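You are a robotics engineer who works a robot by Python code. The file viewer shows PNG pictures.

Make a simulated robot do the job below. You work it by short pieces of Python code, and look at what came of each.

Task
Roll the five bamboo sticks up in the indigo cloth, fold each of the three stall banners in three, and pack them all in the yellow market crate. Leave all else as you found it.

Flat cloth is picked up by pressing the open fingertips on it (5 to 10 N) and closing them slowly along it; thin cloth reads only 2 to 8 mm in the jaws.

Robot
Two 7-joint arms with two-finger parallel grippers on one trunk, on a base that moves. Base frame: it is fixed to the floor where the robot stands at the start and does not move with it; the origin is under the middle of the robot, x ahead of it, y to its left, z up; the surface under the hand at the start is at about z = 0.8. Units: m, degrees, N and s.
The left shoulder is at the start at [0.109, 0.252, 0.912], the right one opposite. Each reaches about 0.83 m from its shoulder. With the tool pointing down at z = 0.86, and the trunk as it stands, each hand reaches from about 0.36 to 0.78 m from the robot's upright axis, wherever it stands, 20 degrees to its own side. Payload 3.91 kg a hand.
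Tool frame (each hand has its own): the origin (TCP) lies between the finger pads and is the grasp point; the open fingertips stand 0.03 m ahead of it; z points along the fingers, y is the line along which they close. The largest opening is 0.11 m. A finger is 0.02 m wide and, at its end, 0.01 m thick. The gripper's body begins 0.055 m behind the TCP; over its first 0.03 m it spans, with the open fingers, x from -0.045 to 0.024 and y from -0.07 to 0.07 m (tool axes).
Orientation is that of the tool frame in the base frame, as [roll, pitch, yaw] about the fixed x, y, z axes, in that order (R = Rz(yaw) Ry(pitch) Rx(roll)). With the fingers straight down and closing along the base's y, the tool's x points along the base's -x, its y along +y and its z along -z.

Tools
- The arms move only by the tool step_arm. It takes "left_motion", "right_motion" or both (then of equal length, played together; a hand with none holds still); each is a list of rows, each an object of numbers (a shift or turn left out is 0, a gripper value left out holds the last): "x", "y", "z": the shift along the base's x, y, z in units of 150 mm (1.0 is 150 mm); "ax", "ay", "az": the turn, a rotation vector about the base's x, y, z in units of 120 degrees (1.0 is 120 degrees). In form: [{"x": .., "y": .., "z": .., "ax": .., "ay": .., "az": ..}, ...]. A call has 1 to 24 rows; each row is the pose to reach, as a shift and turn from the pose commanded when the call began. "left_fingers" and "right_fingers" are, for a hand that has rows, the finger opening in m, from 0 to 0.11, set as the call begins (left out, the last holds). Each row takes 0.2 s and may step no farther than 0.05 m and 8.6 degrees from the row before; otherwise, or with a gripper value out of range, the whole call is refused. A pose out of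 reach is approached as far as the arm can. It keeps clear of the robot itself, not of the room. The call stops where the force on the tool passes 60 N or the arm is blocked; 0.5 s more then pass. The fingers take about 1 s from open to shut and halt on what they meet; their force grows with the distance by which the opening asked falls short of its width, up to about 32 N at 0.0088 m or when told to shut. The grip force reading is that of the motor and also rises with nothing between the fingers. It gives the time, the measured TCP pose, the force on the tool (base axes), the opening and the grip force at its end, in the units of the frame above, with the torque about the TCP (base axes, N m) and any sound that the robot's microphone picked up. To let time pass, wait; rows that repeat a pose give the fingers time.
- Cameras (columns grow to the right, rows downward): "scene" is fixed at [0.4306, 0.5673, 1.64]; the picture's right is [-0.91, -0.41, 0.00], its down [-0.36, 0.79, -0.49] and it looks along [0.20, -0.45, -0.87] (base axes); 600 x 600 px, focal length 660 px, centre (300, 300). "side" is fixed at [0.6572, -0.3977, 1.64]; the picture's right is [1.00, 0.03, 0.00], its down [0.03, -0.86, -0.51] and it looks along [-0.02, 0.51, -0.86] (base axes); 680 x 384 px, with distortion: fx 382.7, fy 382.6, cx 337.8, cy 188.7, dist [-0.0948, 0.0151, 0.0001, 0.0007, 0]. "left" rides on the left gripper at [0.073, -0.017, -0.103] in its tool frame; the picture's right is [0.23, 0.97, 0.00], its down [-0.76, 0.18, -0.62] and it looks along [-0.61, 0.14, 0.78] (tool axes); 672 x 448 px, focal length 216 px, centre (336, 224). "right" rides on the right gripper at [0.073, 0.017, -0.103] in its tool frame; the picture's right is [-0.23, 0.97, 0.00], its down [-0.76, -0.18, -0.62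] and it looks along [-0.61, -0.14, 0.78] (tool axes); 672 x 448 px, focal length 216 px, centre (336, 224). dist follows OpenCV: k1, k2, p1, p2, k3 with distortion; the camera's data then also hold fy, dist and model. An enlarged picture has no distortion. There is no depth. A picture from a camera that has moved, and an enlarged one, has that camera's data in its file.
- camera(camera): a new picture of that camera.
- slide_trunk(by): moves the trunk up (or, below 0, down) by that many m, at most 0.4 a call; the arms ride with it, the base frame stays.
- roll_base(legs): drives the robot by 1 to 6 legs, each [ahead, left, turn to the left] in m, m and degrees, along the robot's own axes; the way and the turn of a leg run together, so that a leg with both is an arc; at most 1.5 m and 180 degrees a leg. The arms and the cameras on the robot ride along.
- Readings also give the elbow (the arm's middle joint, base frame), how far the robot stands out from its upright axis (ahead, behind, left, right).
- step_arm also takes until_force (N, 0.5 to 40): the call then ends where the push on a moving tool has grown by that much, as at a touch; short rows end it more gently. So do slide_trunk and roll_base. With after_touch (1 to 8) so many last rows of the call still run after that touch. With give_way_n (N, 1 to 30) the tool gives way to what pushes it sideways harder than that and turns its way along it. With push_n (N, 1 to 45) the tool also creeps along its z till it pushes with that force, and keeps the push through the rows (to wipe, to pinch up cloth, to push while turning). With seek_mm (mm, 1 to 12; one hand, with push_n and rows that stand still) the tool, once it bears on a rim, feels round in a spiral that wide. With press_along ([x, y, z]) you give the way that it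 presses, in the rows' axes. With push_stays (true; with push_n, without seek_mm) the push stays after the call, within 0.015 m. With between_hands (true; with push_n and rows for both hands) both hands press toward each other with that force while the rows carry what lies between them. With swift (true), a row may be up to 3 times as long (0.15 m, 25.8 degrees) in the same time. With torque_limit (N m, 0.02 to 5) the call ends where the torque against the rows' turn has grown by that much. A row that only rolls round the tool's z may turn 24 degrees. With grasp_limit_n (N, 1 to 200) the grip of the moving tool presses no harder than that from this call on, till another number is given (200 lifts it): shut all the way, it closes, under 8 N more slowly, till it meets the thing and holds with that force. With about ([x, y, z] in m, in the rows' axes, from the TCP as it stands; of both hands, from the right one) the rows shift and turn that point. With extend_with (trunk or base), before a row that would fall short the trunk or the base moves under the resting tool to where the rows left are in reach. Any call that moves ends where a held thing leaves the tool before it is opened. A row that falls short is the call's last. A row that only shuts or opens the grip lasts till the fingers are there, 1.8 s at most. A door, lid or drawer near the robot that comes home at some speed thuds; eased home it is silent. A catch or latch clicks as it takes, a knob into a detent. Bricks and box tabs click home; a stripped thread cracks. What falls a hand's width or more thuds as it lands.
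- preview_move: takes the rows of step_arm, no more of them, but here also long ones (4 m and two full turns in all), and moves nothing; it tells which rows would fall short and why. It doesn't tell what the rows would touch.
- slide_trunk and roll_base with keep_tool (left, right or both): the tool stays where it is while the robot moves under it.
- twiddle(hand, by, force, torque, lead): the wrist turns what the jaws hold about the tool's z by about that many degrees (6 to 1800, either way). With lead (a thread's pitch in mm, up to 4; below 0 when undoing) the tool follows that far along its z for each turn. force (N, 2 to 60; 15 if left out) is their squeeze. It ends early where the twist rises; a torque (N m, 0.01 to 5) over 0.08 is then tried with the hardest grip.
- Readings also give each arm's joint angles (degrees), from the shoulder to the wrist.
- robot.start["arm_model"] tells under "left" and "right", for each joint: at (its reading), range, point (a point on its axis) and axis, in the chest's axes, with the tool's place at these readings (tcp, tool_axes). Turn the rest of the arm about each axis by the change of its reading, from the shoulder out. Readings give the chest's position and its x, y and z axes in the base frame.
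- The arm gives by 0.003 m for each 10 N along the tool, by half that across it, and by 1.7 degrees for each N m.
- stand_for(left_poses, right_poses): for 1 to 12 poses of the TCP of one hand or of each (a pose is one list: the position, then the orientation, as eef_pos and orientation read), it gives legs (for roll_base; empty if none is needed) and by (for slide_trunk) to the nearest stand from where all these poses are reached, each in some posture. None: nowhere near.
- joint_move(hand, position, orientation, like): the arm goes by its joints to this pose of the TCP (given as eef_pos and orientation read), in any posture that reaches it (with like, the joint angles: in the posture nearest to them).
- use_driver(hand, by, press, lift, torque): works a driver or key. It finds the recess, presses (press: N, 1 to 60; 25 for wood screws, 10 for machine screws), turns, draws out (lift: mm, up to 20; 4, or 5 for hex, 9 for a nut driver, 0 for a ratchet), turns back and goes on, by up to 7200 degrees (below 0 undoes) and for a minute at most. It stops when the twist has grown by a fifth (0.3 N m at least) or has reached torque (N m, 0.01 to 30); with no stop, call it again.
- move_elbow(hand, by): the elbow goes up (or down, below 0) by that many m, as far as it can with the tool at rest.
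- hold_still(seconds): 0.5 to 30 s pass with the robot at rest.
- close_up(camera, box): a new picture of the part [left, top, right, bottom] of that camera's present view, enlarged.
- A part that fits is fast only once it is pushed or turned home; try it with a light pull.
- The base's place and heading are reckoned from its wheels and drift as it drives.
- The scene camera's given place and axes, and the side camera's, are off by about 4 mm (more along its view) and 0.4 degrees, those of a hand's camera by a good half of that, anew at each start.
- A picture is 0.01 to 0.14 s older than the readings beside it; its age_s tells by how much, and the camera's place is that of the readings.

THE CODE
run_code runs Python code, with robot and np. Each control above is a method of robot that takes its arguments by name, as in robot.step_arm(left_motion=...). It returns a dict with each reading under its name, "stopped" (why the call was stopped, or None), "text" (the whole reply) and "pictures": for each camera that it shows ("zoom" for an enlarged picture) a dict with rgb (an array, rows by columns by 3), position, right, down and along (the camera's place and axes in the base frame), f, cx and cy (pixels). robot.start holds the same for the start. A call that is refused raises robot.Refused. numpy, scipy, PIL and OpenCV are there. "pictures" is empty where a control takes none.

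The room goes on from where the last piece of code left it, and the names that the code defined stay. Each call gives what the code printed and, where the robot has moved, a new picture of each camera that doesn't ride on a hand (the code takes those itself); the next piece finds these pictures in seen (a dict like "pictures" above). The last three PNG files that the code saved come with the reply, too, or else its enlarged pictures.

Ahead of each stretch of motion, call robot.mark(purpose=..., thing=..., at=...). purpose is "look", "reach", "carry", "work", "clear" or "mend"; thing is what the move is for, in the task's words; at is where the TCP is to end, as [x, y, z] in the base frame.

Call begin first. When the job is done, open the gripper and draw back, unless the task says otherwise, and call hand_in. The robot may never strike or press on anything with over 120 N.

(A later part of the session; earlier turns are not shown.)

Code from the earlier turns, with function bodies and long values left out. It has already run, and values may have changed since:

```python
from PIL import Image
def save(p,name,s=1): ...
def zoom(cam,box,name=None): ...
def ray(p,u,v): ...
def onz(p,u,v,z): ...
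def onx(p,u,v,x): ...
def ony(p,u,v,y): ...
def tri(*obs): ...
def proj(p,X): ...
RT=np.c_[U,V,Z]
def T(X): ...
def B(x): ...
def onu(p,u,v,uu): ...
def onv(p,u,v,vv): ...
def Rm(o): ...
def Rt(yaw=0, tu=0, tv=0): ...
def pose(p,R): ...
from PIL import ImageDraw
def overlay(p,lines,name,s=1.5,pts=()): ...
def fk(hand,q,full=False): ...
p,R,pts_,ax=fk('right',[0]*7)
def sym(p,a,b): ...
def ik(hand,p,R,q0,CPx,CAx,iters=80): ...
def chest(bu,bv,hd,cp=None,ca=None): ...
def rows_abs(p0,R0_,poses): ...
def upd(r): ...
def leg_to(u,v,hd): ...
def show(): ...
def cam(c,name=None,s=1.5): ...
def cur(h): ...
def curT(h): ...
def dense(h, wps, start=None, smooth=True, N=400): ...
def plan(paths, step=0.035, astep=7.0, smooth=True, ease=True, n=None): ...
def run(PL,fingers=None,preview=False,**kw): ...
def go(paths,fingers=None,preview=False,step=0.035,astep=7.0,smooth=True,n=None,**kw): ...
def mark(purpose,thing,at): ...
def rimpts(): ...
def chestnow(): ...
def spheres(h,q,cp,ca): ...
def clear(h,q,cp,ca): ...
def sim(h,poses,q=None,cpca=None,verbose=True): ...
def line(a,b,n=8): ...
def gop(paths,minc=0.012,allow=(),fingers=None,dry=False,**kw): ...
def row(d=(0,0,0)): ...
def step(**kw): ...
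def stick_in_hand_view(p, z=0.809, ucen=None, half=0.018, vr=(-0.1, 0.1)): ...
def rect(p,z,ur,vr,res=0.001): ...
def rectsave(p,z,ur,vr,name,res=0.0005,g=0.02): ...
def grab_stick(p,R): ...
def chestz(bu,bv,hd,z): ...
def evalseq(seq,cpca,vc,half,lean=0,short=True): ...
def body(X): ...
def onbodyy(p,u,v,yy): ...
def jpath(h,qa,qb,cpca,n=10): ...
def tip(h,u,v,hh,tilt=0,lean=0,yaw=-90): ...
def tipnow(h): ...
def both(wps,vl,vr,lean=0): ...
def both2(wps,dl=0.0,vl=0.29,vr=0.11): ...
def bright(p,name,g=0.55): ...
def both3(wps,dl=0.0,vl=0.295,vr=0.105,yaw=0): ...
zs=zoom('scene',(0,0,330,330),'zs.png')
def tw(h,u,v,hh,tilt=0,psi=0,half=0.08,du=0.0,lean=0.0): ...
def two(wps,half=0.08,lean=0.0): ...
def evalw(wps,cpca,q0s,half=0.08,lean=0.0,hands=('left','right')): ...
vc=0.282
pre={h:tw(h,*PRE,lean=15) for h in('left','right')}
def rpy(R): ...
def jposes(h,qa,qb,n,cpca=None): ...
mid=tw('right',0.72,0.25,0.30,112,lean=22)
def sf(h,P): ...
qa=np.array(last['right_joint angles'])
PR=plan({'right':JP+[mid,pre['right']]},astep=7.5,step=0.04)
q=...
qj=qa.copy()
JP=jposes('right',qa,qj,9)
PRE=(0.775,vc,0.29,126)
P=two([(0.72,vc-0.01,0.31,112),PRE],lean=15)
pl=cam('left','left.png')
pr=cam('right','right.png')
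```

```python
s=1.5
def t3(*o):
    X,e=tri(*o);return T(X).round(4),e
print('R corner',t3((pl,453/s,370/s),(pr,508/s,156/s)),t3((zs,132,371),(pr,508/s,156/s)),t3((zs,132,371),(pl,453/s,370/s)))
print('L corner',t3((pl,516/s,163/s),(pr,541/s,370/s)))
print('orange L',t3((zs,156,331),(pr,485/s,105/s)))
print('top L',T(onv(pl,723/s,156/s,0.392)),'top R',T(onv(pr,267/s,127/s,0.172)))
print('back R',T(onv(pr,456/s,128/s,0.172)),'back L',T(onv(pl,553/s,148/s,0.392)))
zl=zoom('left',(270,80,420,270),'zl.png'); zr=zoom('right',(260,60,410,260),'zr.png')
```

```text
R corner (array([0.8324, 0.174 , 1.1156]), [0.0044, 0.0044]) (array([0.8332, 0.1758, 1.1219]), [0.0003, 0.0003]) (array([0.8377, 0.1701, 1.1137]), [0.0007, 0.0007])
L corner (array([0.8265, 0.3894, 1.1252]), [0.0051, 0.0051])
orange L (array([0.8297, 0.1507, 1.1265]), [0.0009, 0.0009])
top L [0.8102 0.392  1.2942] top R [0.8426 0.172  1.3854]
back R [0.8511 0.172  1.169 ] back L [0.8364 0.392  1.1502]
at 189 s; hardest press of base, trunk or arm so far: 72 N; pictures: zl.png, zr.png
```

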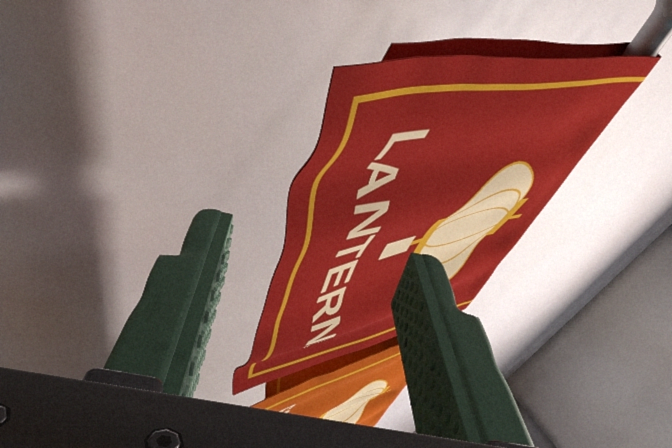

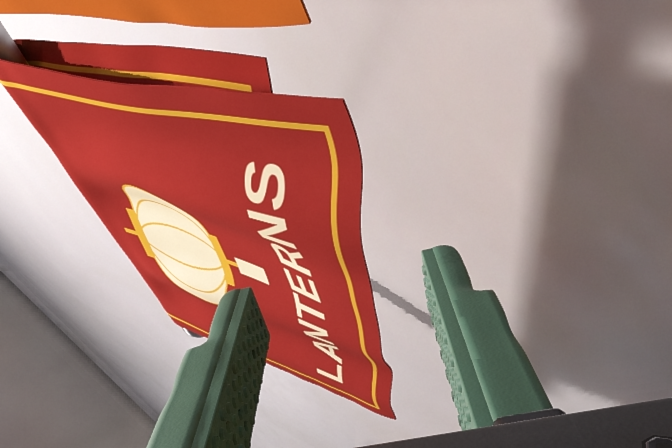

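```python
for z in(1.118,1.122,1.126):
    print('R',z,[T(onz(zr,x,y,z)).round(3)[:2].tolist() for x,y in[(343,99),(356,135),(363,175),(362,215),(368,265),(378,320),(393,380),(395,420)]])
for z in(1.114,1.118,1.122,1.126):
    print('L',z,[T(onz(zl,x,y,z)).round(3)[:2].tolist() for x,y in[(333,67),(326,110),(312,150),(290,185),(283,245),(262,310),(246,360),(233,394)]])
for z in(1.118,1.122):
    print('S',z,[T(onz(zs,x,y,z)).round(3)[:2].tolist() for x,y in[(132,371),(110,400),(103,425),(98,460),(70,505),(40,555),(12,595)]])
```

```text
R 1.118 [[0.828, 0.173], [0.831, 0.187], [0.83, 0.203], [0.824, 0.217], [0.821, 0.241], [0.818, 0.275], [0.819, 0.329], [0.812, 0.365]]
R 1.122 [[0.833, 0.176], [0.836, 0.191], [0.835, 0.207], [0.829, 0.222], [0.826, 0.246], [0.823, 0.282], [0.824, 0.338], [0.816, 0.375]]
R 1.126 [[0.838, 0.179], [0.841, 0.194], [0.841, 0.211], [0.834, 0.226], [0.83, 0.252], [0.828, 0.289], [0.829, 0.347], [0.821, 0.386]]
L 1.114 [[0.822, 0.395], [0.82, 0.382], [0.822, 0.366], [0.829, 0.345], [0.825, 0.317], [0.829, 0.268], [0.833, 0.215], [0.839, 0.165]]
L 1.118 [[0.826, 0.392], [0.824, 0.378], [0.826, 0.362], [0.834, 0.34], [0.83, 0.311], [0.834, 0.26], [0.838, 0.205], [0.845, 0.153]]
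L 1.122 [[0.831, 0.389], [0.829, 0.375], [0.831, 0.358], [0.839, 0.335], [0.835, 0.305], [0.839, 0.252], [0.843, 0.196], [0.85, 0.141]]
L 1.126 [[0.836, 0.386], [0.834, 0.372], [0.836, 0.354], [0.844, 0.331], [0.839, 0.299], [0.844, 0.244], [0.848, 0.186], [0.855, 0.129]]
S 1.118 [[0.836, 0.173], [0.839, 0.194], [0.835, 0.21], [0.827, 0.231], [0.828, 0.26], [0.829, 0.29], [0.832, 0.314]]
S 1.122 [[0.833, 0.175], [0.836, 0.196], [0.832, 0.212], [0.825, 0.233], [0.826, 0.262], [0.827, 0.292], [0.829, 0.316]]
at 189 s; hardest press of base, trunk or arm so far: 72 N; pictures: none, as the robot has not moved
```

```python
vc=0.283
G={'left':[tw('left',0.829,vc,0.341,131,lean=15)],'right':[tw('right',0.841,vc,0.343,131,lean=15)]}
mark('reach','red stall banner',G['right'][0][0])
r=gop(G,step=0.025)
show()
zl=zoom('left',(240,100,450,290),'zl.png'); zr=zoom('right',(230,100,440,290),'zr.png')
```

```text
sim left err 0.0002 lim 47 j 2 q [104.  24. -92.  66. -75. -55.  48.] elbow [0.434 0.605 1.066] {'crate': (0.411, 'wrist'), 'table': (0.112, 'wrist'), 'wall': (0.22, 'cam'), 'banner': (0.09, 'cam'), 'rail': (0.276, 'cam')}
 sim right err 0.0 lim 36 j 2 q [102.  13. -87.  57. -77. -53.  45.] elbow [ 0.445 -0.047  1.055] {'crate': (0.07, 'fore'), 'table': (0.117, 'wrist'), 'wall': (0.212, 'cam'), 'banner': (0.057, 'cam'), 'rail': (0.263, 'cam')}
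preview 5 every row is in reach
left joints allow a turn about the tool's z of: [230.0, -120.0]
right joints allow a turn about the tool's z of: [120.0, -220.0]
hardest press of base, trunk or arm so far: 72 N
stops so far: 1
left tcp [0.8108 0.3719 1.1222] z [ 0.73 -0.26  0.63] y [-0.66 -0.    0.75] w 0.0519 gf 0.1 F [ 3.1 -0.1  2.1] 
    elbow [0.435 0.605 1.068] q [104.1, 23.7, -92.7, 65.9, -75.3, -55.7, 48.5]
right tcp [0.8192 0.1953 1.1281] z [0.73 0.26 0.63] y [ 0.66 -0.   -0.76] w 0.0519 gf 0.0 F [ 0.1 -0.1 -0.3] 
    elbow [ 0.444 -0.047  1.053] q [101.5, 12.5, -85.9, 57.1, -78.0, -52.3, 44.7]
base [0.0612 0.2482] -0.3 chest [0.1065 0.2485 1.1472] t 190.2 stopped None
at 190 s; hardest press of base, trunk or arm so far: 72 N; pictures: scene, side, zl.png, zr.png
```

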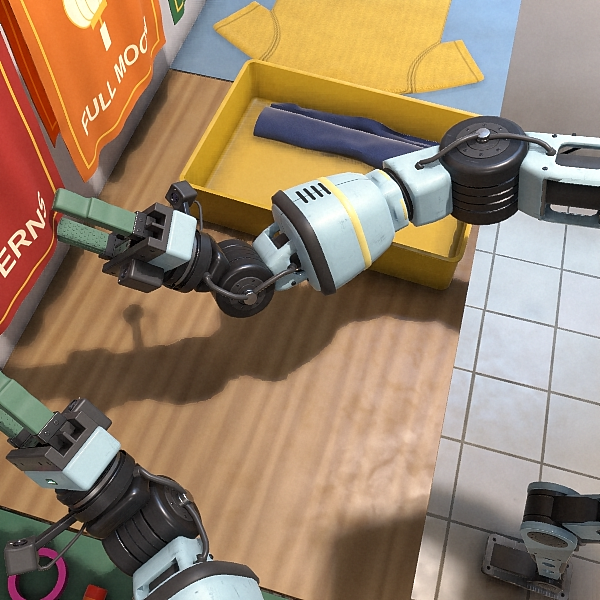

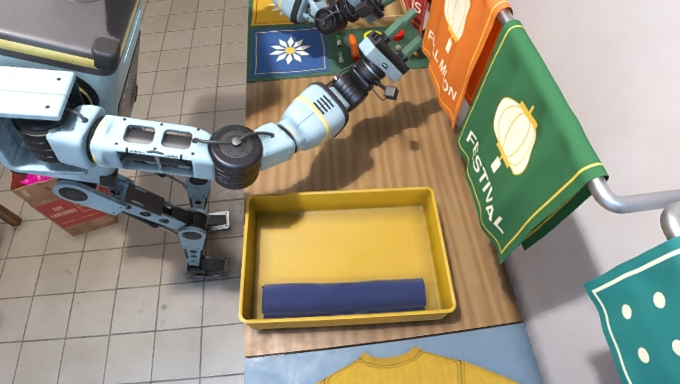

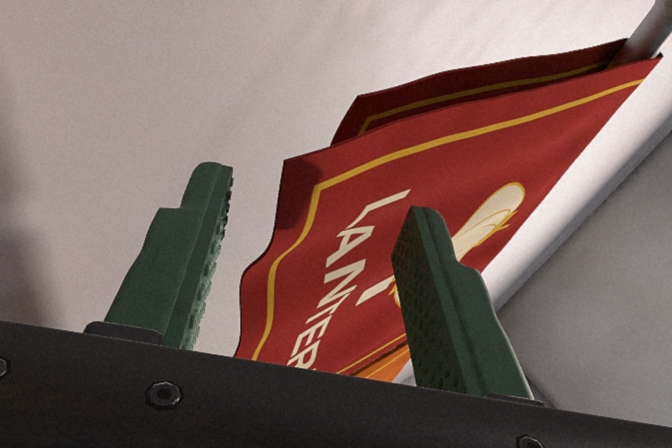

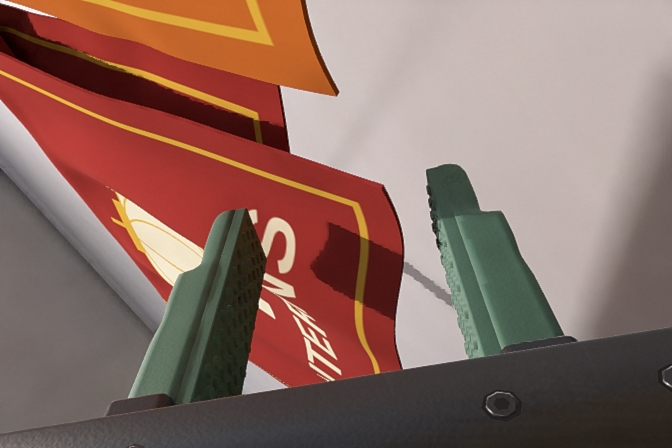

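```python
print('L',t3((pl,516/s,163/s),(zl,284,159)),'R',t3((pr,508/s,156/s),(zr,384,185)))
print(tipnow('left'),tipnow('right'))
zL=t3((pl,516/s,163/s),(zl,284,159))[0][2];zR=t3((pr,508/s,156/s),(zr,384,185))[0][2]
print([T(onz(zl,x,y,zL)).round(3)[:2].tolist() for x,y in[(284,159),(278,215),(268,250),(243,275),(240,330)]])
print([T(onz(zr,x,y,zR)).round(3)[:2].tolist() for x,y in[(384,185),(398,220),(403,260),(396,315),(400,365)]])
```

```text
L (array([0.8386, 0.3841, 1.1291]), [0.0002, 0.0002]) R (array([0.8327, 0.1756, 1.121 ]), [0.0003, 0.0003])
[0.8287 0.3641 0.3417] [0.8411 0.2029 0.3435]
[[0.838, 0.384], [0.836, 0.366], [0.837, 0.349], [0.846, 0.325], [0.842, 0.293]]
[[0.833, 0.176], [0.836, 0.19], [0.835, 0.205], [0.827, 0.222], [0.824, 0.247]]
at 190 s; hardest press of base, trunk or arm so far: 72 N; pictures: none, as the robot has not moved
```

```python
print('backL',t3((pl,553/s,148/s),(zl,357,96)),'backR',t3((pr,456/s,128/s),(zr,280,86)))
print('topL',t3((pl,723/s,156/s),(zl,663,54)))
print('L from right cam, on v',[T(onv(pr,541/s,370/s,vv)).round(3) for vv in(0.385,0.39,0.395)])
zr2=zoom('right',(280,200,400,290),'zr2.png')
for d in(0,0.01,0.02,0.03):
    p,R=cur('left');print(d,proj(zl,p+(0.03-d)*R[:,2]).round(0))
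```

```text
backL (array([0.8577, 0.3801, 1.1726]), [0.0002, 0.0002]) backR (array([0.8502, 0.1717, 1.1674]), [0.0006, 0.0006])
topL (array([0.8337, 0.3764, 1.3568]), [0.0011, 0.0011])
L from right cam, on v [array([0.821, 0.385, 1.127]), array([0.823, 0.39 , 1.129]), array([0.826, 0.395, 1.131])]
0 [316. 213.]
0.01 [316. 231.]
0.02 [317. 251.]
0.03 [317. 273.]
at 190 s; hardest press of base, trunk or arm so far: 72 N; pictures: zr2.png
```

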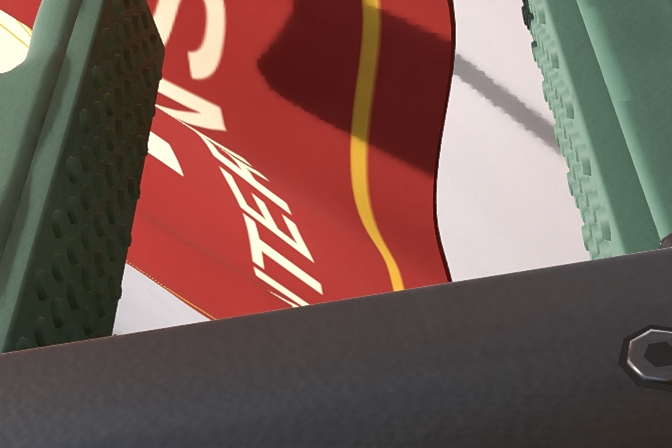

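```python
r=step(left_motion=[row([0.0065,-0.003,0.0075])]*4,right_motion=[row()]*4,left_fingers=0.0,right_fingers=0.0,grasp_limit_n=20)
show()
zl=zoom('left',(240,100,450,290),'zl.png'); zr=zoom('right',(230,100,440,290),'zr.png')
```

```text
left tcp [0.8169 0.3674 1.1296] z [ 0.73 -0.26  0.63] y [-0.65 -0.    0.76] w 0.0156 gf 0.0 F [ 3.  -0.   1.9] 
    elbow [0.437 0.6   1.071] q [104.7, 22.6, -92.2, 64.4, -74.9, -54.5, 48.8]
right tcp [0.8192 0.1957 1.1281] z [0.73 0.26 0.63] y [ 0.65 -0.   -0.76] w 0.0156 gf 0.1 F [ 0.1 -0.  -0.3] 
    elbow [ 0.444 -0.047  1.053] q [101.5, 12.4, -85.8, 57.2, -77.9, -52.2, 44.5]
base [0.0612 0.2482] -0.3 chest [0.1067 0.2484 1.1471] t 191.4 stopped None
at 192 s; hardest press of base, trunk or arm so far: 72 N; pictures: scene, side, zl.png, zr.png
```

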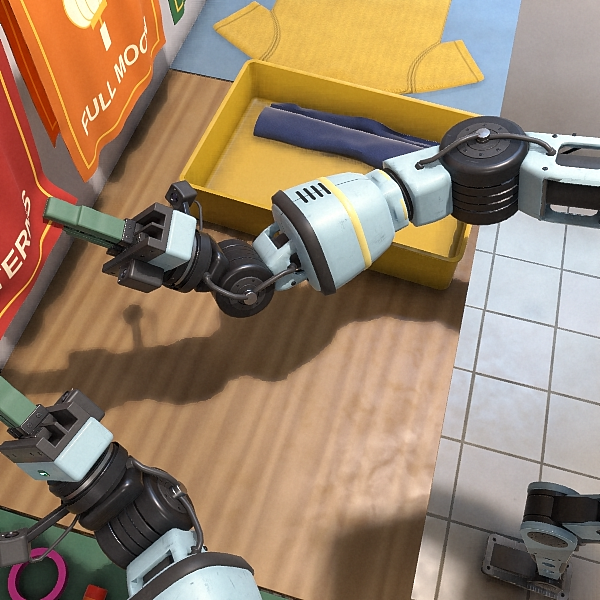

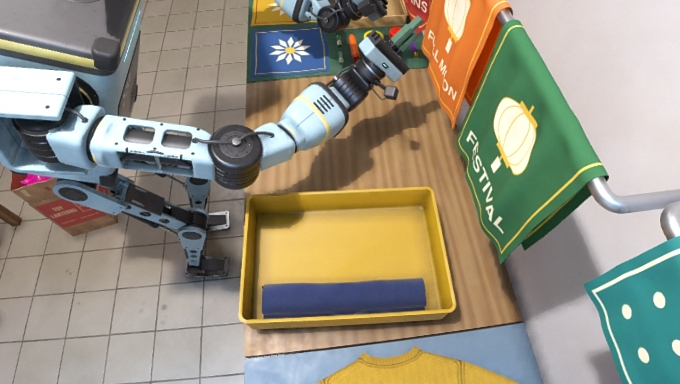

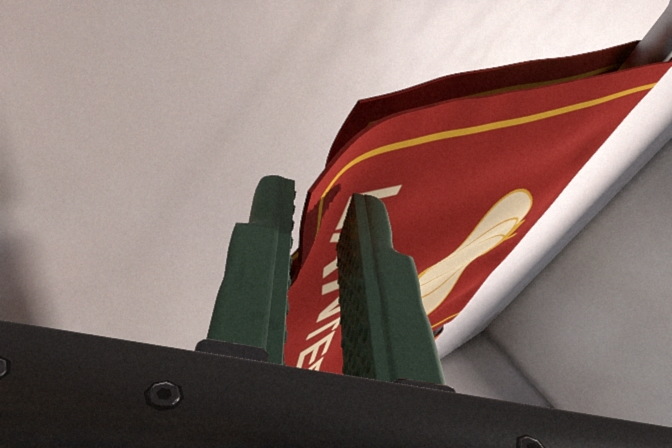

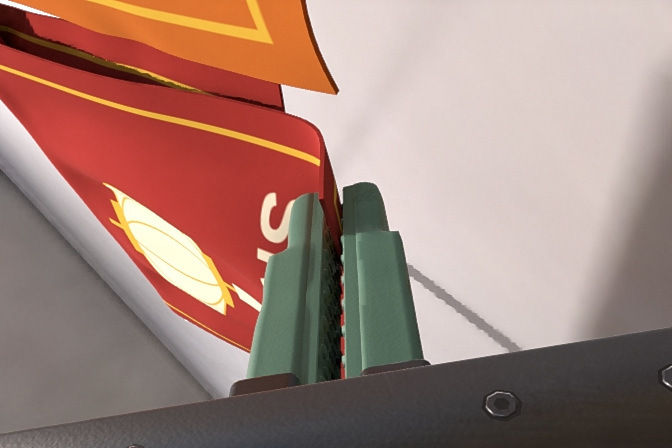

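```python
r=robot.camera(camera='left');print([k for k in r.keys()]);print(r['text'][:600])
zl=zoom('left',(260,130,420,280),'zl.png'); zr=zoom('right',(260,130,420,280),'zr.png')
```

```text
['stopped', 'text', 'taken', 'pictures']
taken
at 193 s; hardest press of base, trunk or arm so far: 72 N; pictures: zl.png, zr.png
```

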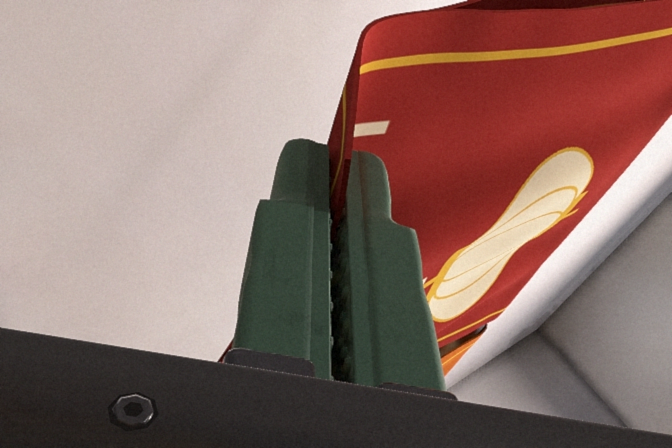

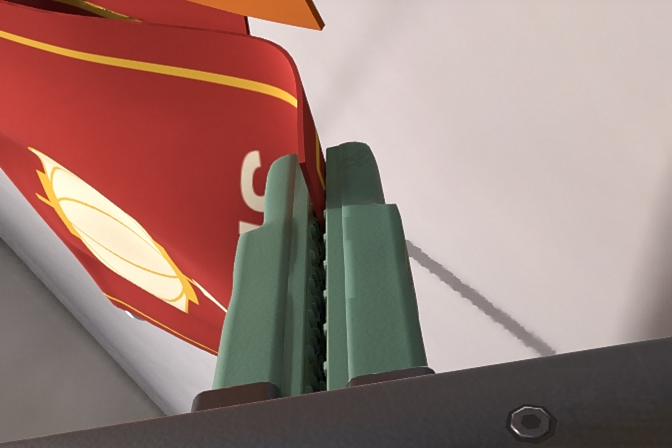

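```python
vc=0.282
W=two([(0.74,vc,0.355,110),(0.63,vc,0.42,82),(0.55,vc,0.47,60)],half=0.078,lean=15)
mark('carry','red stall banner off the rail',W['right'][-1][0])
r=gop(W,step=0.03,astep=6.5)
show()
pl=cam('left','left.png');pr=cam('right','right.png')
```

```text
sim left err 0.0001 lim 14 j 4 q [144.  43. -71. 125.  72. -85. -14.] elbow [0.355 0.706 1.268] {'crate': (0.422, 'wrist'), 'table': (0.16, 'wrist'), 'wall': (0.235, 'cam'), 'banner': (0.093, 'cam'), 'rail': (0.269, 'cam')}
 sim right err 0.0002 lim 9 j 6 q [ 128.   22.  -52.  120.   58. -106.  -16.] elbow [ 0.431 -0.107  1.218] {'crate': (0.095, 'elbow'), 'table': (0.159, 'wrist'), 'wall': (0.234, 'cam'), 'banner': (0.073, 'cam'), 'rail': (0.267, 'cam')}
preview 13 every row is in reach
left joints allow a turn about the tool's z of: [160.0, -200.0]
right joints allow a turn about the tool's z of: [190.0, -160.0]
hardest press of base, trunk or arm so far: 72 N
stops so far: 1
left tcp [0.5294 0.3686 1.2837] z [ 0.84 -0.26 -0.48] y [0.49 0.   0.87] w 0.0021 gf 19.4 F [2.6 0.2 1. ] 
    elbow [0.349 0.708 1.273] q [146.3, 43.5, -73.2, 124.7, 72.2, -83.6, -13.3]
right tcp [0.525  0.1966 1.2865] z [ 0.84  0.26 -0.48] y [-0.5   0.   -0.87] w 0.0021 gf 19.2 F [ 0.1 -0.2 -0.3] 
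    elbow [ 0.425 -0.117  1.229] q [130.7, 24.0, -55.6, 120.0, 60.1, -102.5, -14.1]
base [0.0612 0.2482] -0.3 chest [0.1072 0.2485 1.1456] t 196.1 stopped None
at 197 s; hardest press of base, trunk or arm so far: 72 N; pictures: scene, side, left.png, right.png
```

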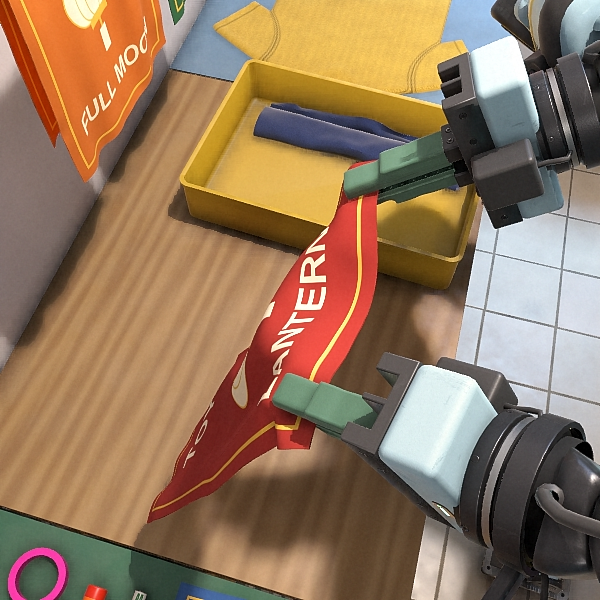

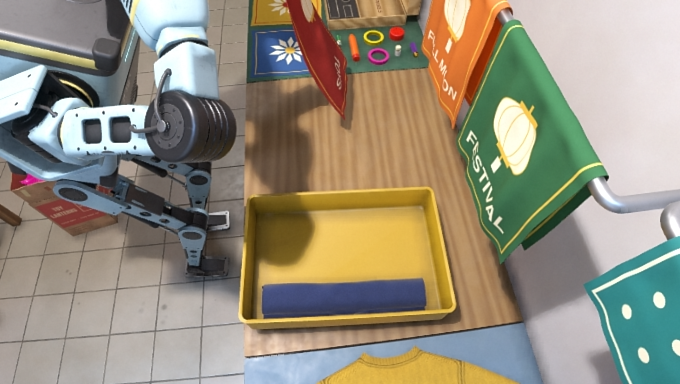

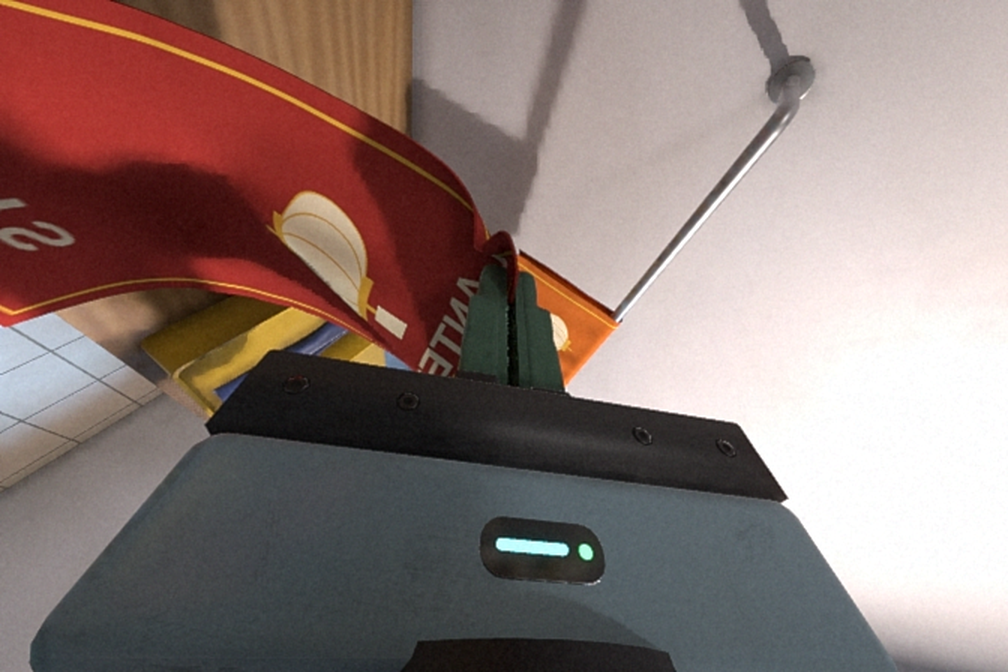

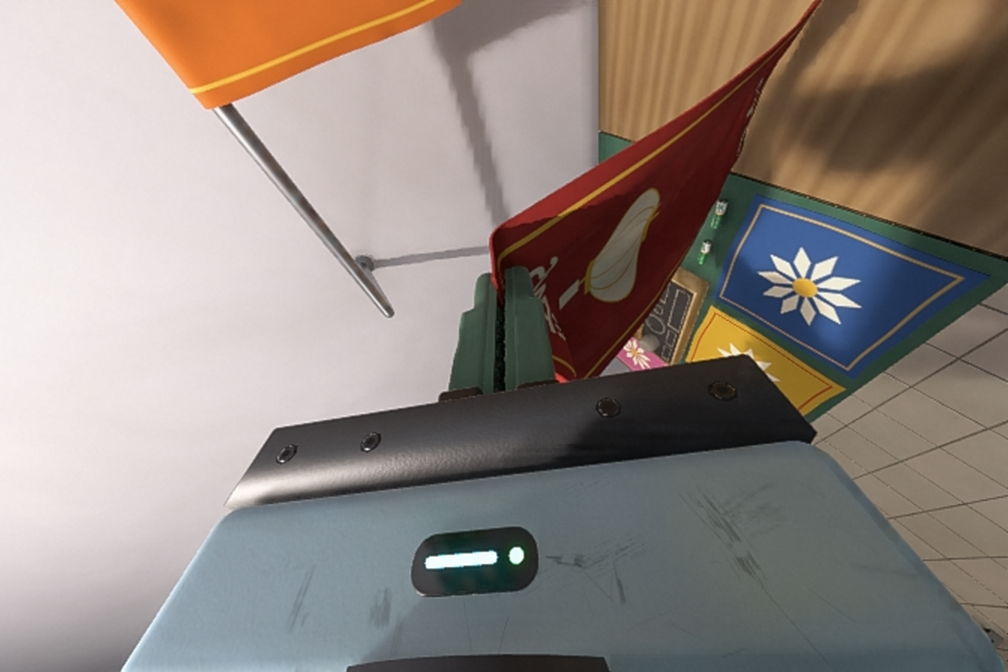

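```python
a=cam('side');r=upd(robot.hold_still(seconds=1.5));b=cam('side');c=cam('side')
print(np.abs(np.asarray(a['rgb']).astype(float)-np.asarray(b['rgb'])).mean(),np.abs(np.asarray(c['rgb']).astype(float)-np.asarray(b['rgb'])).mean())
zd=zoom('side',(200,0,440,160),'zd.png');zs=zoom('scene',(130,140,470,560),'zs.png');pr=cam('right','right.png');pl=cam('left')
```

```text
1.2201299530228757 0.9036343443627451
at 201 s; hardest press of base, trunk or arm so far: 72 N; pictures: scene, side, zd.png, zs.png, right.png
```

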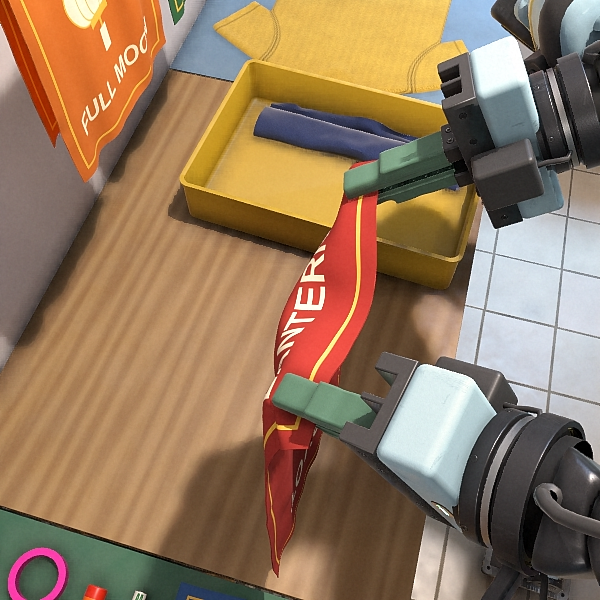

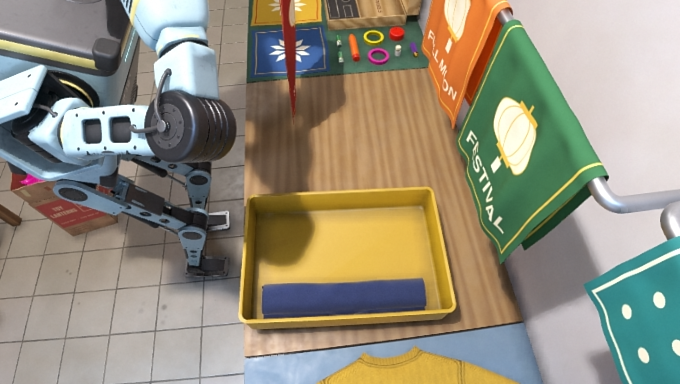

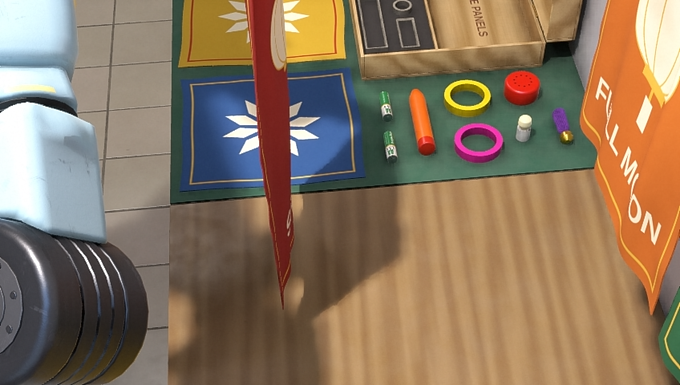

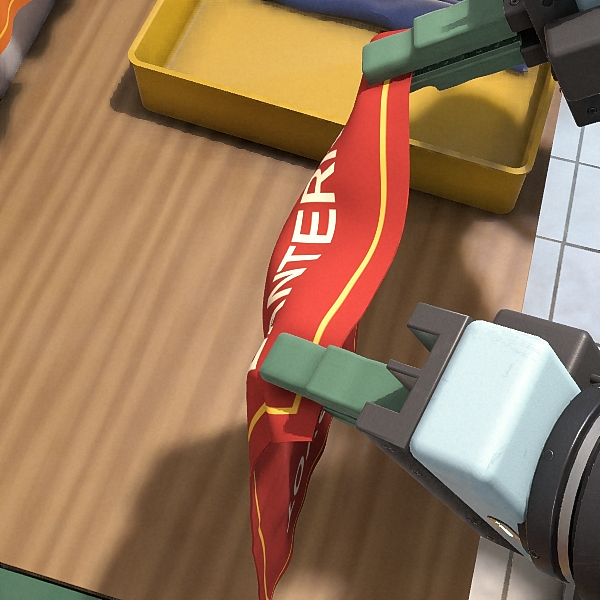

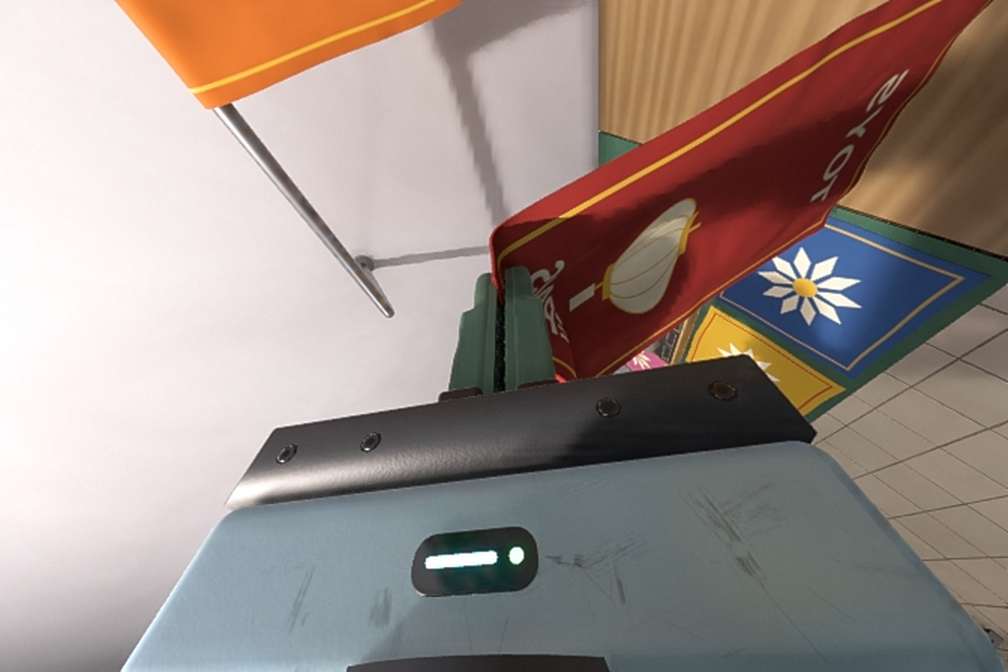

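```python
print(T(onv(zd,283,310,0.172)),T(onv(seen['scene'],277,577,0.392)))
zd=zoom('side',(250,40,350,140),'zd.png');zs=zoom('scene',(200,420,380,600),'zs.png');pl=cam('left','left.png')
print(tipnow('left'),tipnow('right'))
```

```text
[0.5522 0.172  0.8598] [0.5727 0.392  0.6184]
[0.5506 0.3606 0.4701] [0.5511 0.2038 0.4683]
at 201 s; hardest press of base, trunk or arm so far: 72 N; pictures: zd.png, zs.png, left.png
```

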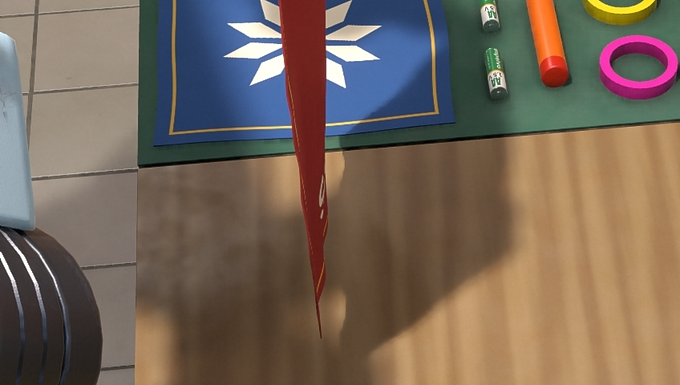

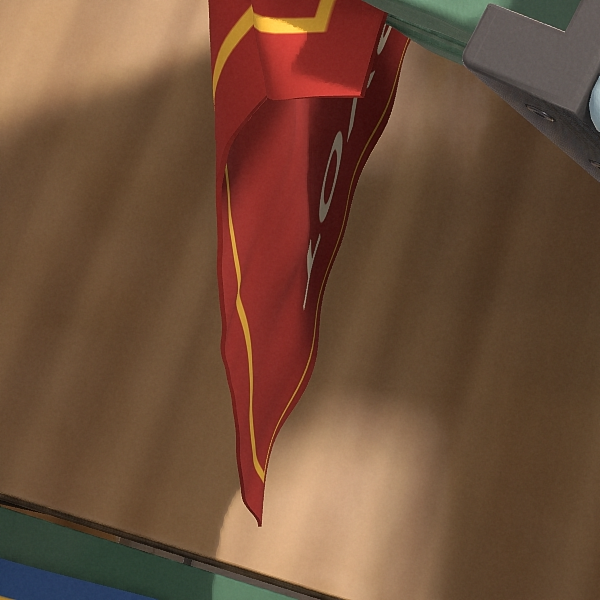

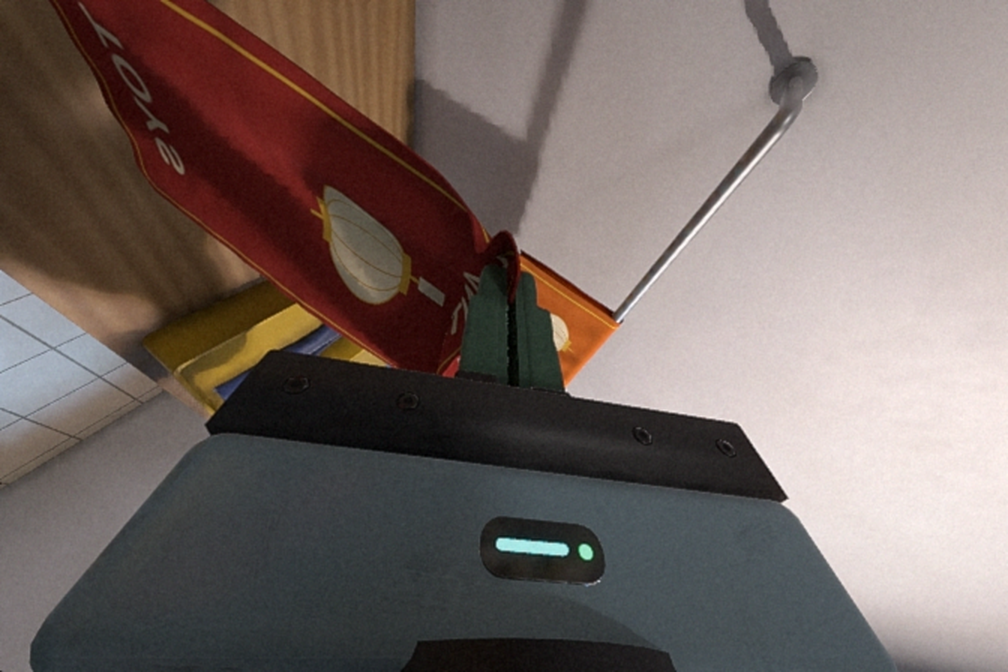

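```python
pr=cam('right');zr=zoom('right',(500,60,672,200),'zr.png');zl=zoom('left',(20,0,200,180),'zl.png')
print('RB',t3((zd,321,339),(pl,148/s,180/s)))
print('LB',t3((zs,261,526),(pr,822/s,222/s)))
print('top L corners',T(onz(zs,362,96,1.28)),T(onz(zs,268,98,1.27)))
```

```text
RB (array([0.5531, 0.1956, 0.8321]), [0.0026, 0.0026])
LB (array([0.5565, 0.4168, 0.8503]), [0.0004, 0.0004])
top L corners [0.5328 0.3939 1.28  ] [0.5488 0.3957 1.27  ]
at 201 s; hardest press of base, trunk or arm so far: 72 N; pictures: zr.png, zl.png
```

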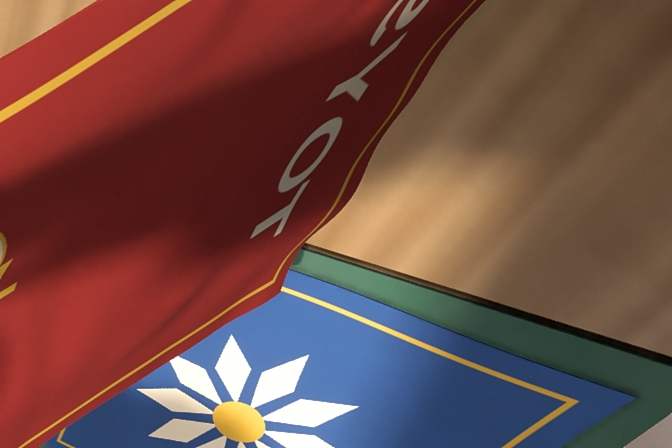

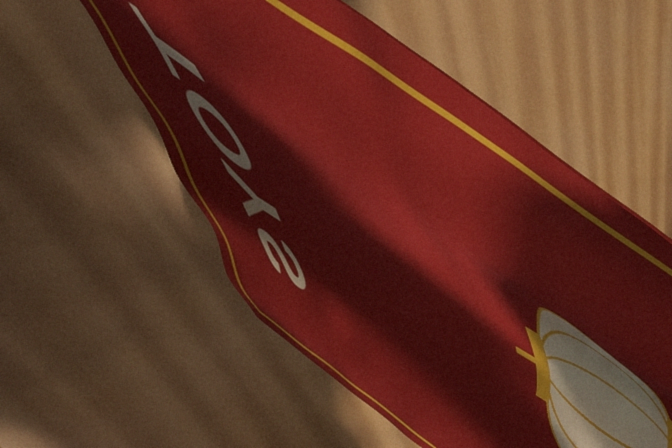

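```python
from scipy.optimize import minimize
def strip_sim(path,Lb=0.018,mu=0.6,N=44,ell=0.438,th=0.002,nsub=6):
    # quasi-static 2D strip, angles as unknowns; path: (u,h,tilt) of the tips; friction by anchored springs on floor only
    ds=ell/N;ang=np.zeros(N);anch=np.full(N,np.nan);out=[]
    EI=Lb**3;kc=2e4;kt=300.
    def pts(a,u,h): return u+np.cumsum(np.sin(a))*ds,h-np.cumsum(np.cos(a))*ds
    P=np.array(path,float);seq=[]
    for a,b in zip(P,P[1:]):
        n=max(1,int(np.hypot(*(b-a)[:2])/0.004));seq+=[a+(b-a)*t for t in np.linspace(0,1,n+1)[1:]]
    fn=np.zeros(N)
    for u,h,t in seq:
        a0=np.radians(t)
        def E(a):
            x,z=pts(a,u,h);d=np.diff(np.r_[a0,a]);w=np.ones(N);w[0]=2
            e=0.5*EI/ds*(w*d*d).sum()+ds*z.sum();gx=np.zeros(N);gz=np.full(N,ds)
            pen=np.minimum(z,0);e+=0.5*kc*ds*(pen**2).sum();gz+=kc*ds*pen
            m=~np.isnan(anch);dx=np.where(m,x-np.nan_to_num(anch),0);lim=mu*fn;sq=np.sqrt(dx*dx+1e-8)
            e+=(lim*sq*m).sum();gx+=lim*dx/sq*m
            cx=np.cumsum(gx[::-1])[::-1];cz=np.cumsum(gz[::-1])[::-1]
            g=ds*(np.cos(a)*cx+np.sin(a)*cz);wd=EI/ds*w*d;g+=wd-np.r_[wd[1:],0]
            return e*1e4,g*1e4
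        ang=minimize(E,ang+1e-4,jac=True,method='L-BFGS-B',options=dict(maxiter=400)).x
        x,z=pts(ang,u,h);fn=np.minimum(-kc*ds*np.minimum(z,0),3*ds);anch=np.where(z<0,x,np.nan)
        out.append((u,h,x.copy(),z.copy()))
    return out
def zz(ua,P=0.150,ell=0.438,d1=0.0,d2=0.0):
    u0=ua+P;h1=ell-0.153+d1;h2=ell-0.307+d2
    return [(u0+0.004,ell+0.012,55),(u0-0.012,ell-0.008,55),(u0-0.06,ell-0.045,52),(ua-0.02,h1+0.008,48),(ua-0.005,h1,47),(ua+0.035,h1-0.004,45),(ua+0.07,h1-0.03,42),(u0+0.018,h2+0.008,32),(u0+0.002,h2,32),(u0-0.04,h2-0.004,35),(u0-0.075,h2-0.03,40),(ua+0.022,0.016,55)]
import time
import matplotlib
matplotlib.use('Agg')
import matplotlib.pyplot as plt
fig,ax=plt.subplots(2,2,figsize=(12,9))
for k,(Lb,mu) in enumerate([(0.012,0.6),(0.02,0.6),(0.028,0.6),(0.02,0.3)]):
    t0=time.time();o=strip_sim(zz(0.55),Lb,mu);A=ax.flat[k]
    for u,h,x,z in o[::14]+[o[-1]]: A.plot(np.r_[u,x],np.r_[h,z],lw=0.7)
    A.set_aspect('equal');A.set_title(str((Lb,mu)));u,h,x,z=o[-1]
    i1=np.argmax(x[:25]);i2=20+np.argmin(x[20:]);print(Lb,mu,'tip',round(u,3),'fold2',x[i1].round(3),'fold1',x[i2].round(3),'end',x[-1].round(3),round(time.time()-t0,1))
plt.savefig('sim.png',dpi=70)
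```

```text
Traceback (most recent call last):
  File "code122", line 30, in <module>
    import matplotlib
ModuleNotFoundError: No module named 'matplotlib'
at 201 s; hardest press of base, trunk or arm so far: 72 N; pictures: none, as the robot has not moved
```

```python
def drawsim(os_,name='sim.png'):
    im=Image.new('RGB',(330*len(os_),720),'white');d=ImageDraw.Draw(im)
    for k,o in enumerate(os_):
        for j,(u,h,x,z) in enumerate(o[::14]+[o[-1]]):
            d.line([(330*k+(a-0.50)*1400,700-b*1400) for a,b in zip(np.r_[u,x],np.r_[h,z])],fill=(200,0,0) if j==len(o[::14]) else (90,90,40+10*j))
    im.save(name)
OS=[]
for k,(Lb,mu) in enumerate([(0.012,0.6),(0.02,0.6),(0.028,0.6),(0.02,0.3)]):
    t0=time.time();o=strip_sim(zz(0.55),Lb,mu);OS.append(o);u,h,x,z=o[-1]
    i1=np.argmax(x[:25]);i2=20+np.argmin(x[20:]);print(Lb,mu,'tip',round(u,3),'fold2',x[i1].round(3),'fold1',x[i2].round(3),'end',x[-1].round(3),round(time.time()-t0,1))
drawsim(OS)
```

```text
0.012 0.6 tip 0.572 fold2 0.699 fold1 0.563 end 0.702 3.0
0.02 0.6 tip 0.572 fold2 0.708 fold1 0.57 end 0.706 2.4
0.028 0.6 tip 0.572 fold2 0.705 fold1 0.562 end 0.685 1.8
0.02 0.3 tip 0.572 fold2 0.707 fold1 0.569 end 0.706 2.5
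at 201 s; hardest press of base, trunk or arm so far: 72 N; pictures: sim.png
```

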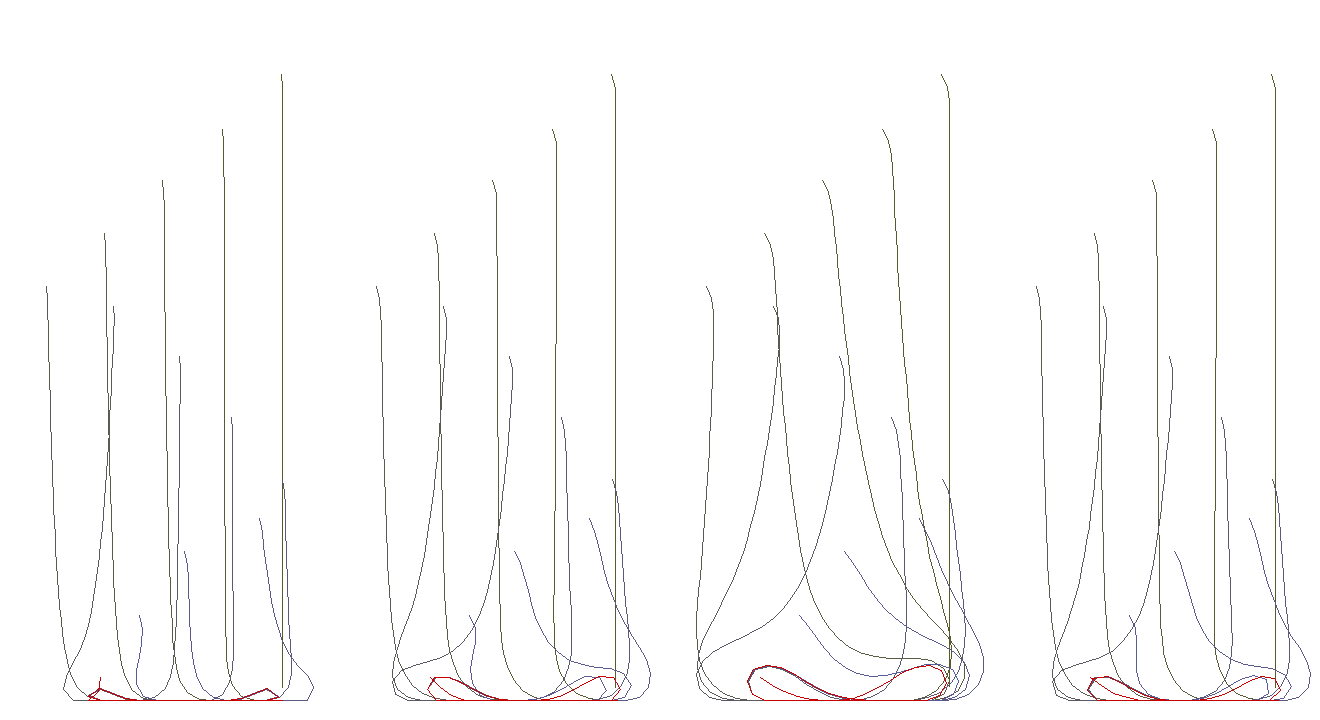

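```python
def zp(wps,vc,half=0.078,lean=15,skew=0.008):
    out={'left':[],'right':[]}
    for w in wps:
        u,h,t=w[:3];f=w[3] if len(w)>3 else 0.0   # f: share of the skew that lies along u
        out['left'].append(tw('left',u+skew*f/2,vc,h-skew*(1-f)/2,t,half=half,lean=lean))
        out['right'].append(tw('right',u-skew*f/2,vc,h+skew*(1-f)/2,t,half=half,lean=lean))
    return out
def zz2(ua,ell=0.435,L3=0.153):
    u0=ua+0.150;h1=ell-L3-0.004;h2=ell-2*L3-0.004
    return [(u0+0.012,ell+0.018,55),(u0-0.010,ell-0.003,55),(u0-0.045,ell-0.014,54),(u0-0.085,ell-0.05,52),(ua-0.018,h1+0.012,48),(ua-0.002,h1,47),(ua+0.04,h1-0.004,45),(ua+0.075,h1-0.032,42),(u0+0.016,h2+0.012,32),(u0+0.0,h2,32),(u0-0.04,h2-0.004,35),(u0-0.072,h2-0.03,40),(ua+0.024,0.016,55)]
OS=[]
for k,(Lb,mu) in enumerate([(0.012,0.6),(0.02,0.6),(0.028,0.6),(0.016,1.0)]):
    o=strip_sim(zz2(0.55),Lb,mu,ell=0.435);OS.append(o);u,h,x,z=o[-1]
    i1=np.argmax(x[:25]);i2=20+np.argmin(x[20:]);print(Lb,mu,'tip',round(u,3),'fold2',x[i1].round(3),'fold1',x[i2].round(3),'end',x[-1].round(3))
drawsim(OS)
Z=zz2(0.55)
A=zp(Z,0.22)
PLa=plan(A,step=0.02)
for h in PLa: sim(h,PLa[h])
```

```text
0.012 0.6 tip 0.574 fold2 0.697 fold1 0.562 end 0.701
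0.02 0.6 tip 0.574 fold2 0.707 fold1 0.571 end 0.707
0.028 0.6 tip 0.574 fold2 0.702 fold1 0.575 end 0.711
0.016 1.0 tip 0.574 fold2 0.701 fold1 0.57 end 0.705
 sim left err 0.0 lim 10 j 4 q [  95.   32. -106.  120.    1.  -71.   14.] elbow [0.399 0.652 1.019] {'crate': (0.334, 'wrist'), 'table': (0.038, 'cam'), 'wall': (0.335, 'cam'), 'banner': (0.166, 'wrist'), 'rail': (0.216, 'cam')}
 sim right err 0.0001 lim 6 j 4 q [ 73.  43. -80. 126.   0. -66.  -8.] elbow [ 0.316 -0.212  0.959] {'crate': (0.028, 'fore'), 'table': (0.05, 'cam'), 'wall': (0.339, 'cam'), 'banner': (0.17, 'wrist'), 'rail': (0.218, 'cam')}
at 201 s; hardest press of base, trunk or arm so far: 72 N; pictures: sim.png
```

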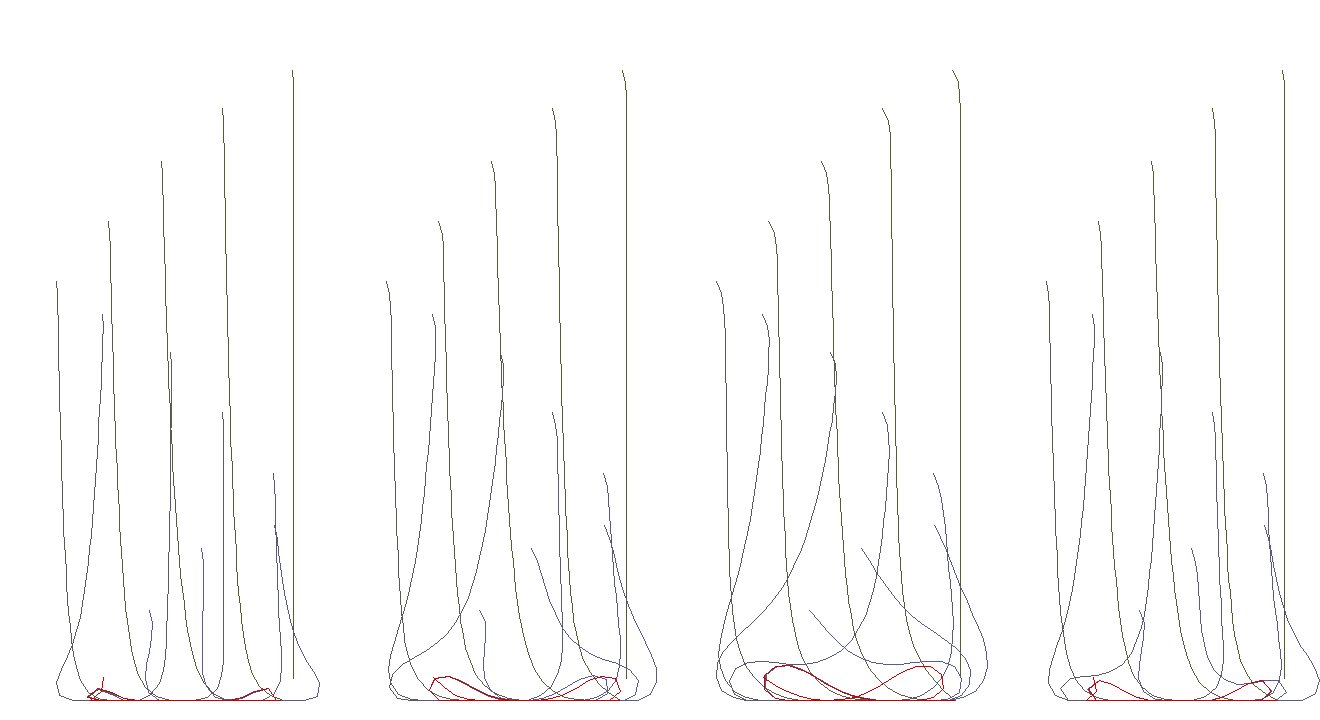

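```python
A=zp(Z[:1],0.22)
mark('carry','red stall banner to the folding place',A['right'][-1][0])
PLa=plan(A,n=11,ease=False)
for h in PLa: sim(h,PLa[h])
r=run(PLa)
show()
zd=zoom('side',(280,20,440,170),'zd.png');pr=cam('right','right.png')
```

```text
sim left err 0.0 lim 22 j 4 q [139.  25. -80.  89.  68. -72. -29.] elbow [0.415 0.614 1.26 ] {'crate': (0.572, 'wrist'), 'table': (0.36, 'upper'), 'wall': (0.365, 'cam'), 'banner': (0.193, 'cam'), 'rail': (0.212, 'cam')}
 sim right err 0.0 lim 15 j 6 q [125.  27. -57.  92.  59. -85. -40.] elbow [ 0.426 -0.135  1.197] {'crate': (0.249, 'elbow'), 'table': (0.326, 'upper'), 'wall': (0.369, 'cam'), 'banner': (0.196, 'cam'), 'rail': (0.214, 'cam')}
left joints allow a turn about the tool's z of: [140.0, -250.0]
right joints allow a turn about the tool's z of: [260.0, -140.0]
hardest press of base, trunk or arm so far: 72 N
stops so far: 1
left tcp [0.6914 0.3057 1.265 ] z [ 0.79 -0.26 -0.55] y [ 0.57 -0.    0.82] w 0.0021 gf 19.2 F [1.7 0.4 0.8] 
    elbow [0.416 0.614 1.257] q [138.5, 25.0, -79.1, 89.1, 67.1, -72.3, -29.1]
right tcp [0.6876 0.1338 1.2771] z [ 0.79  0.26 -0.55] y [-0.57 -0.   -0.82] w 0.0021 gf 18.9 F [ 0.   0.  -0.4] 
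    elbow [ 0.425 -0.136  1.196] q [125.0, 27.5, -57.0, 92.0, 59.2, -84.6, -40.4]
base [0.0612 0.2482] -0.3 chest [0.1069 0.2484 1.1451] t 204.1 stopped None
at 205 s; hardest press of base, trunk or arm so far: 72 N; pictures: scene, side, zd.png, right.png
```

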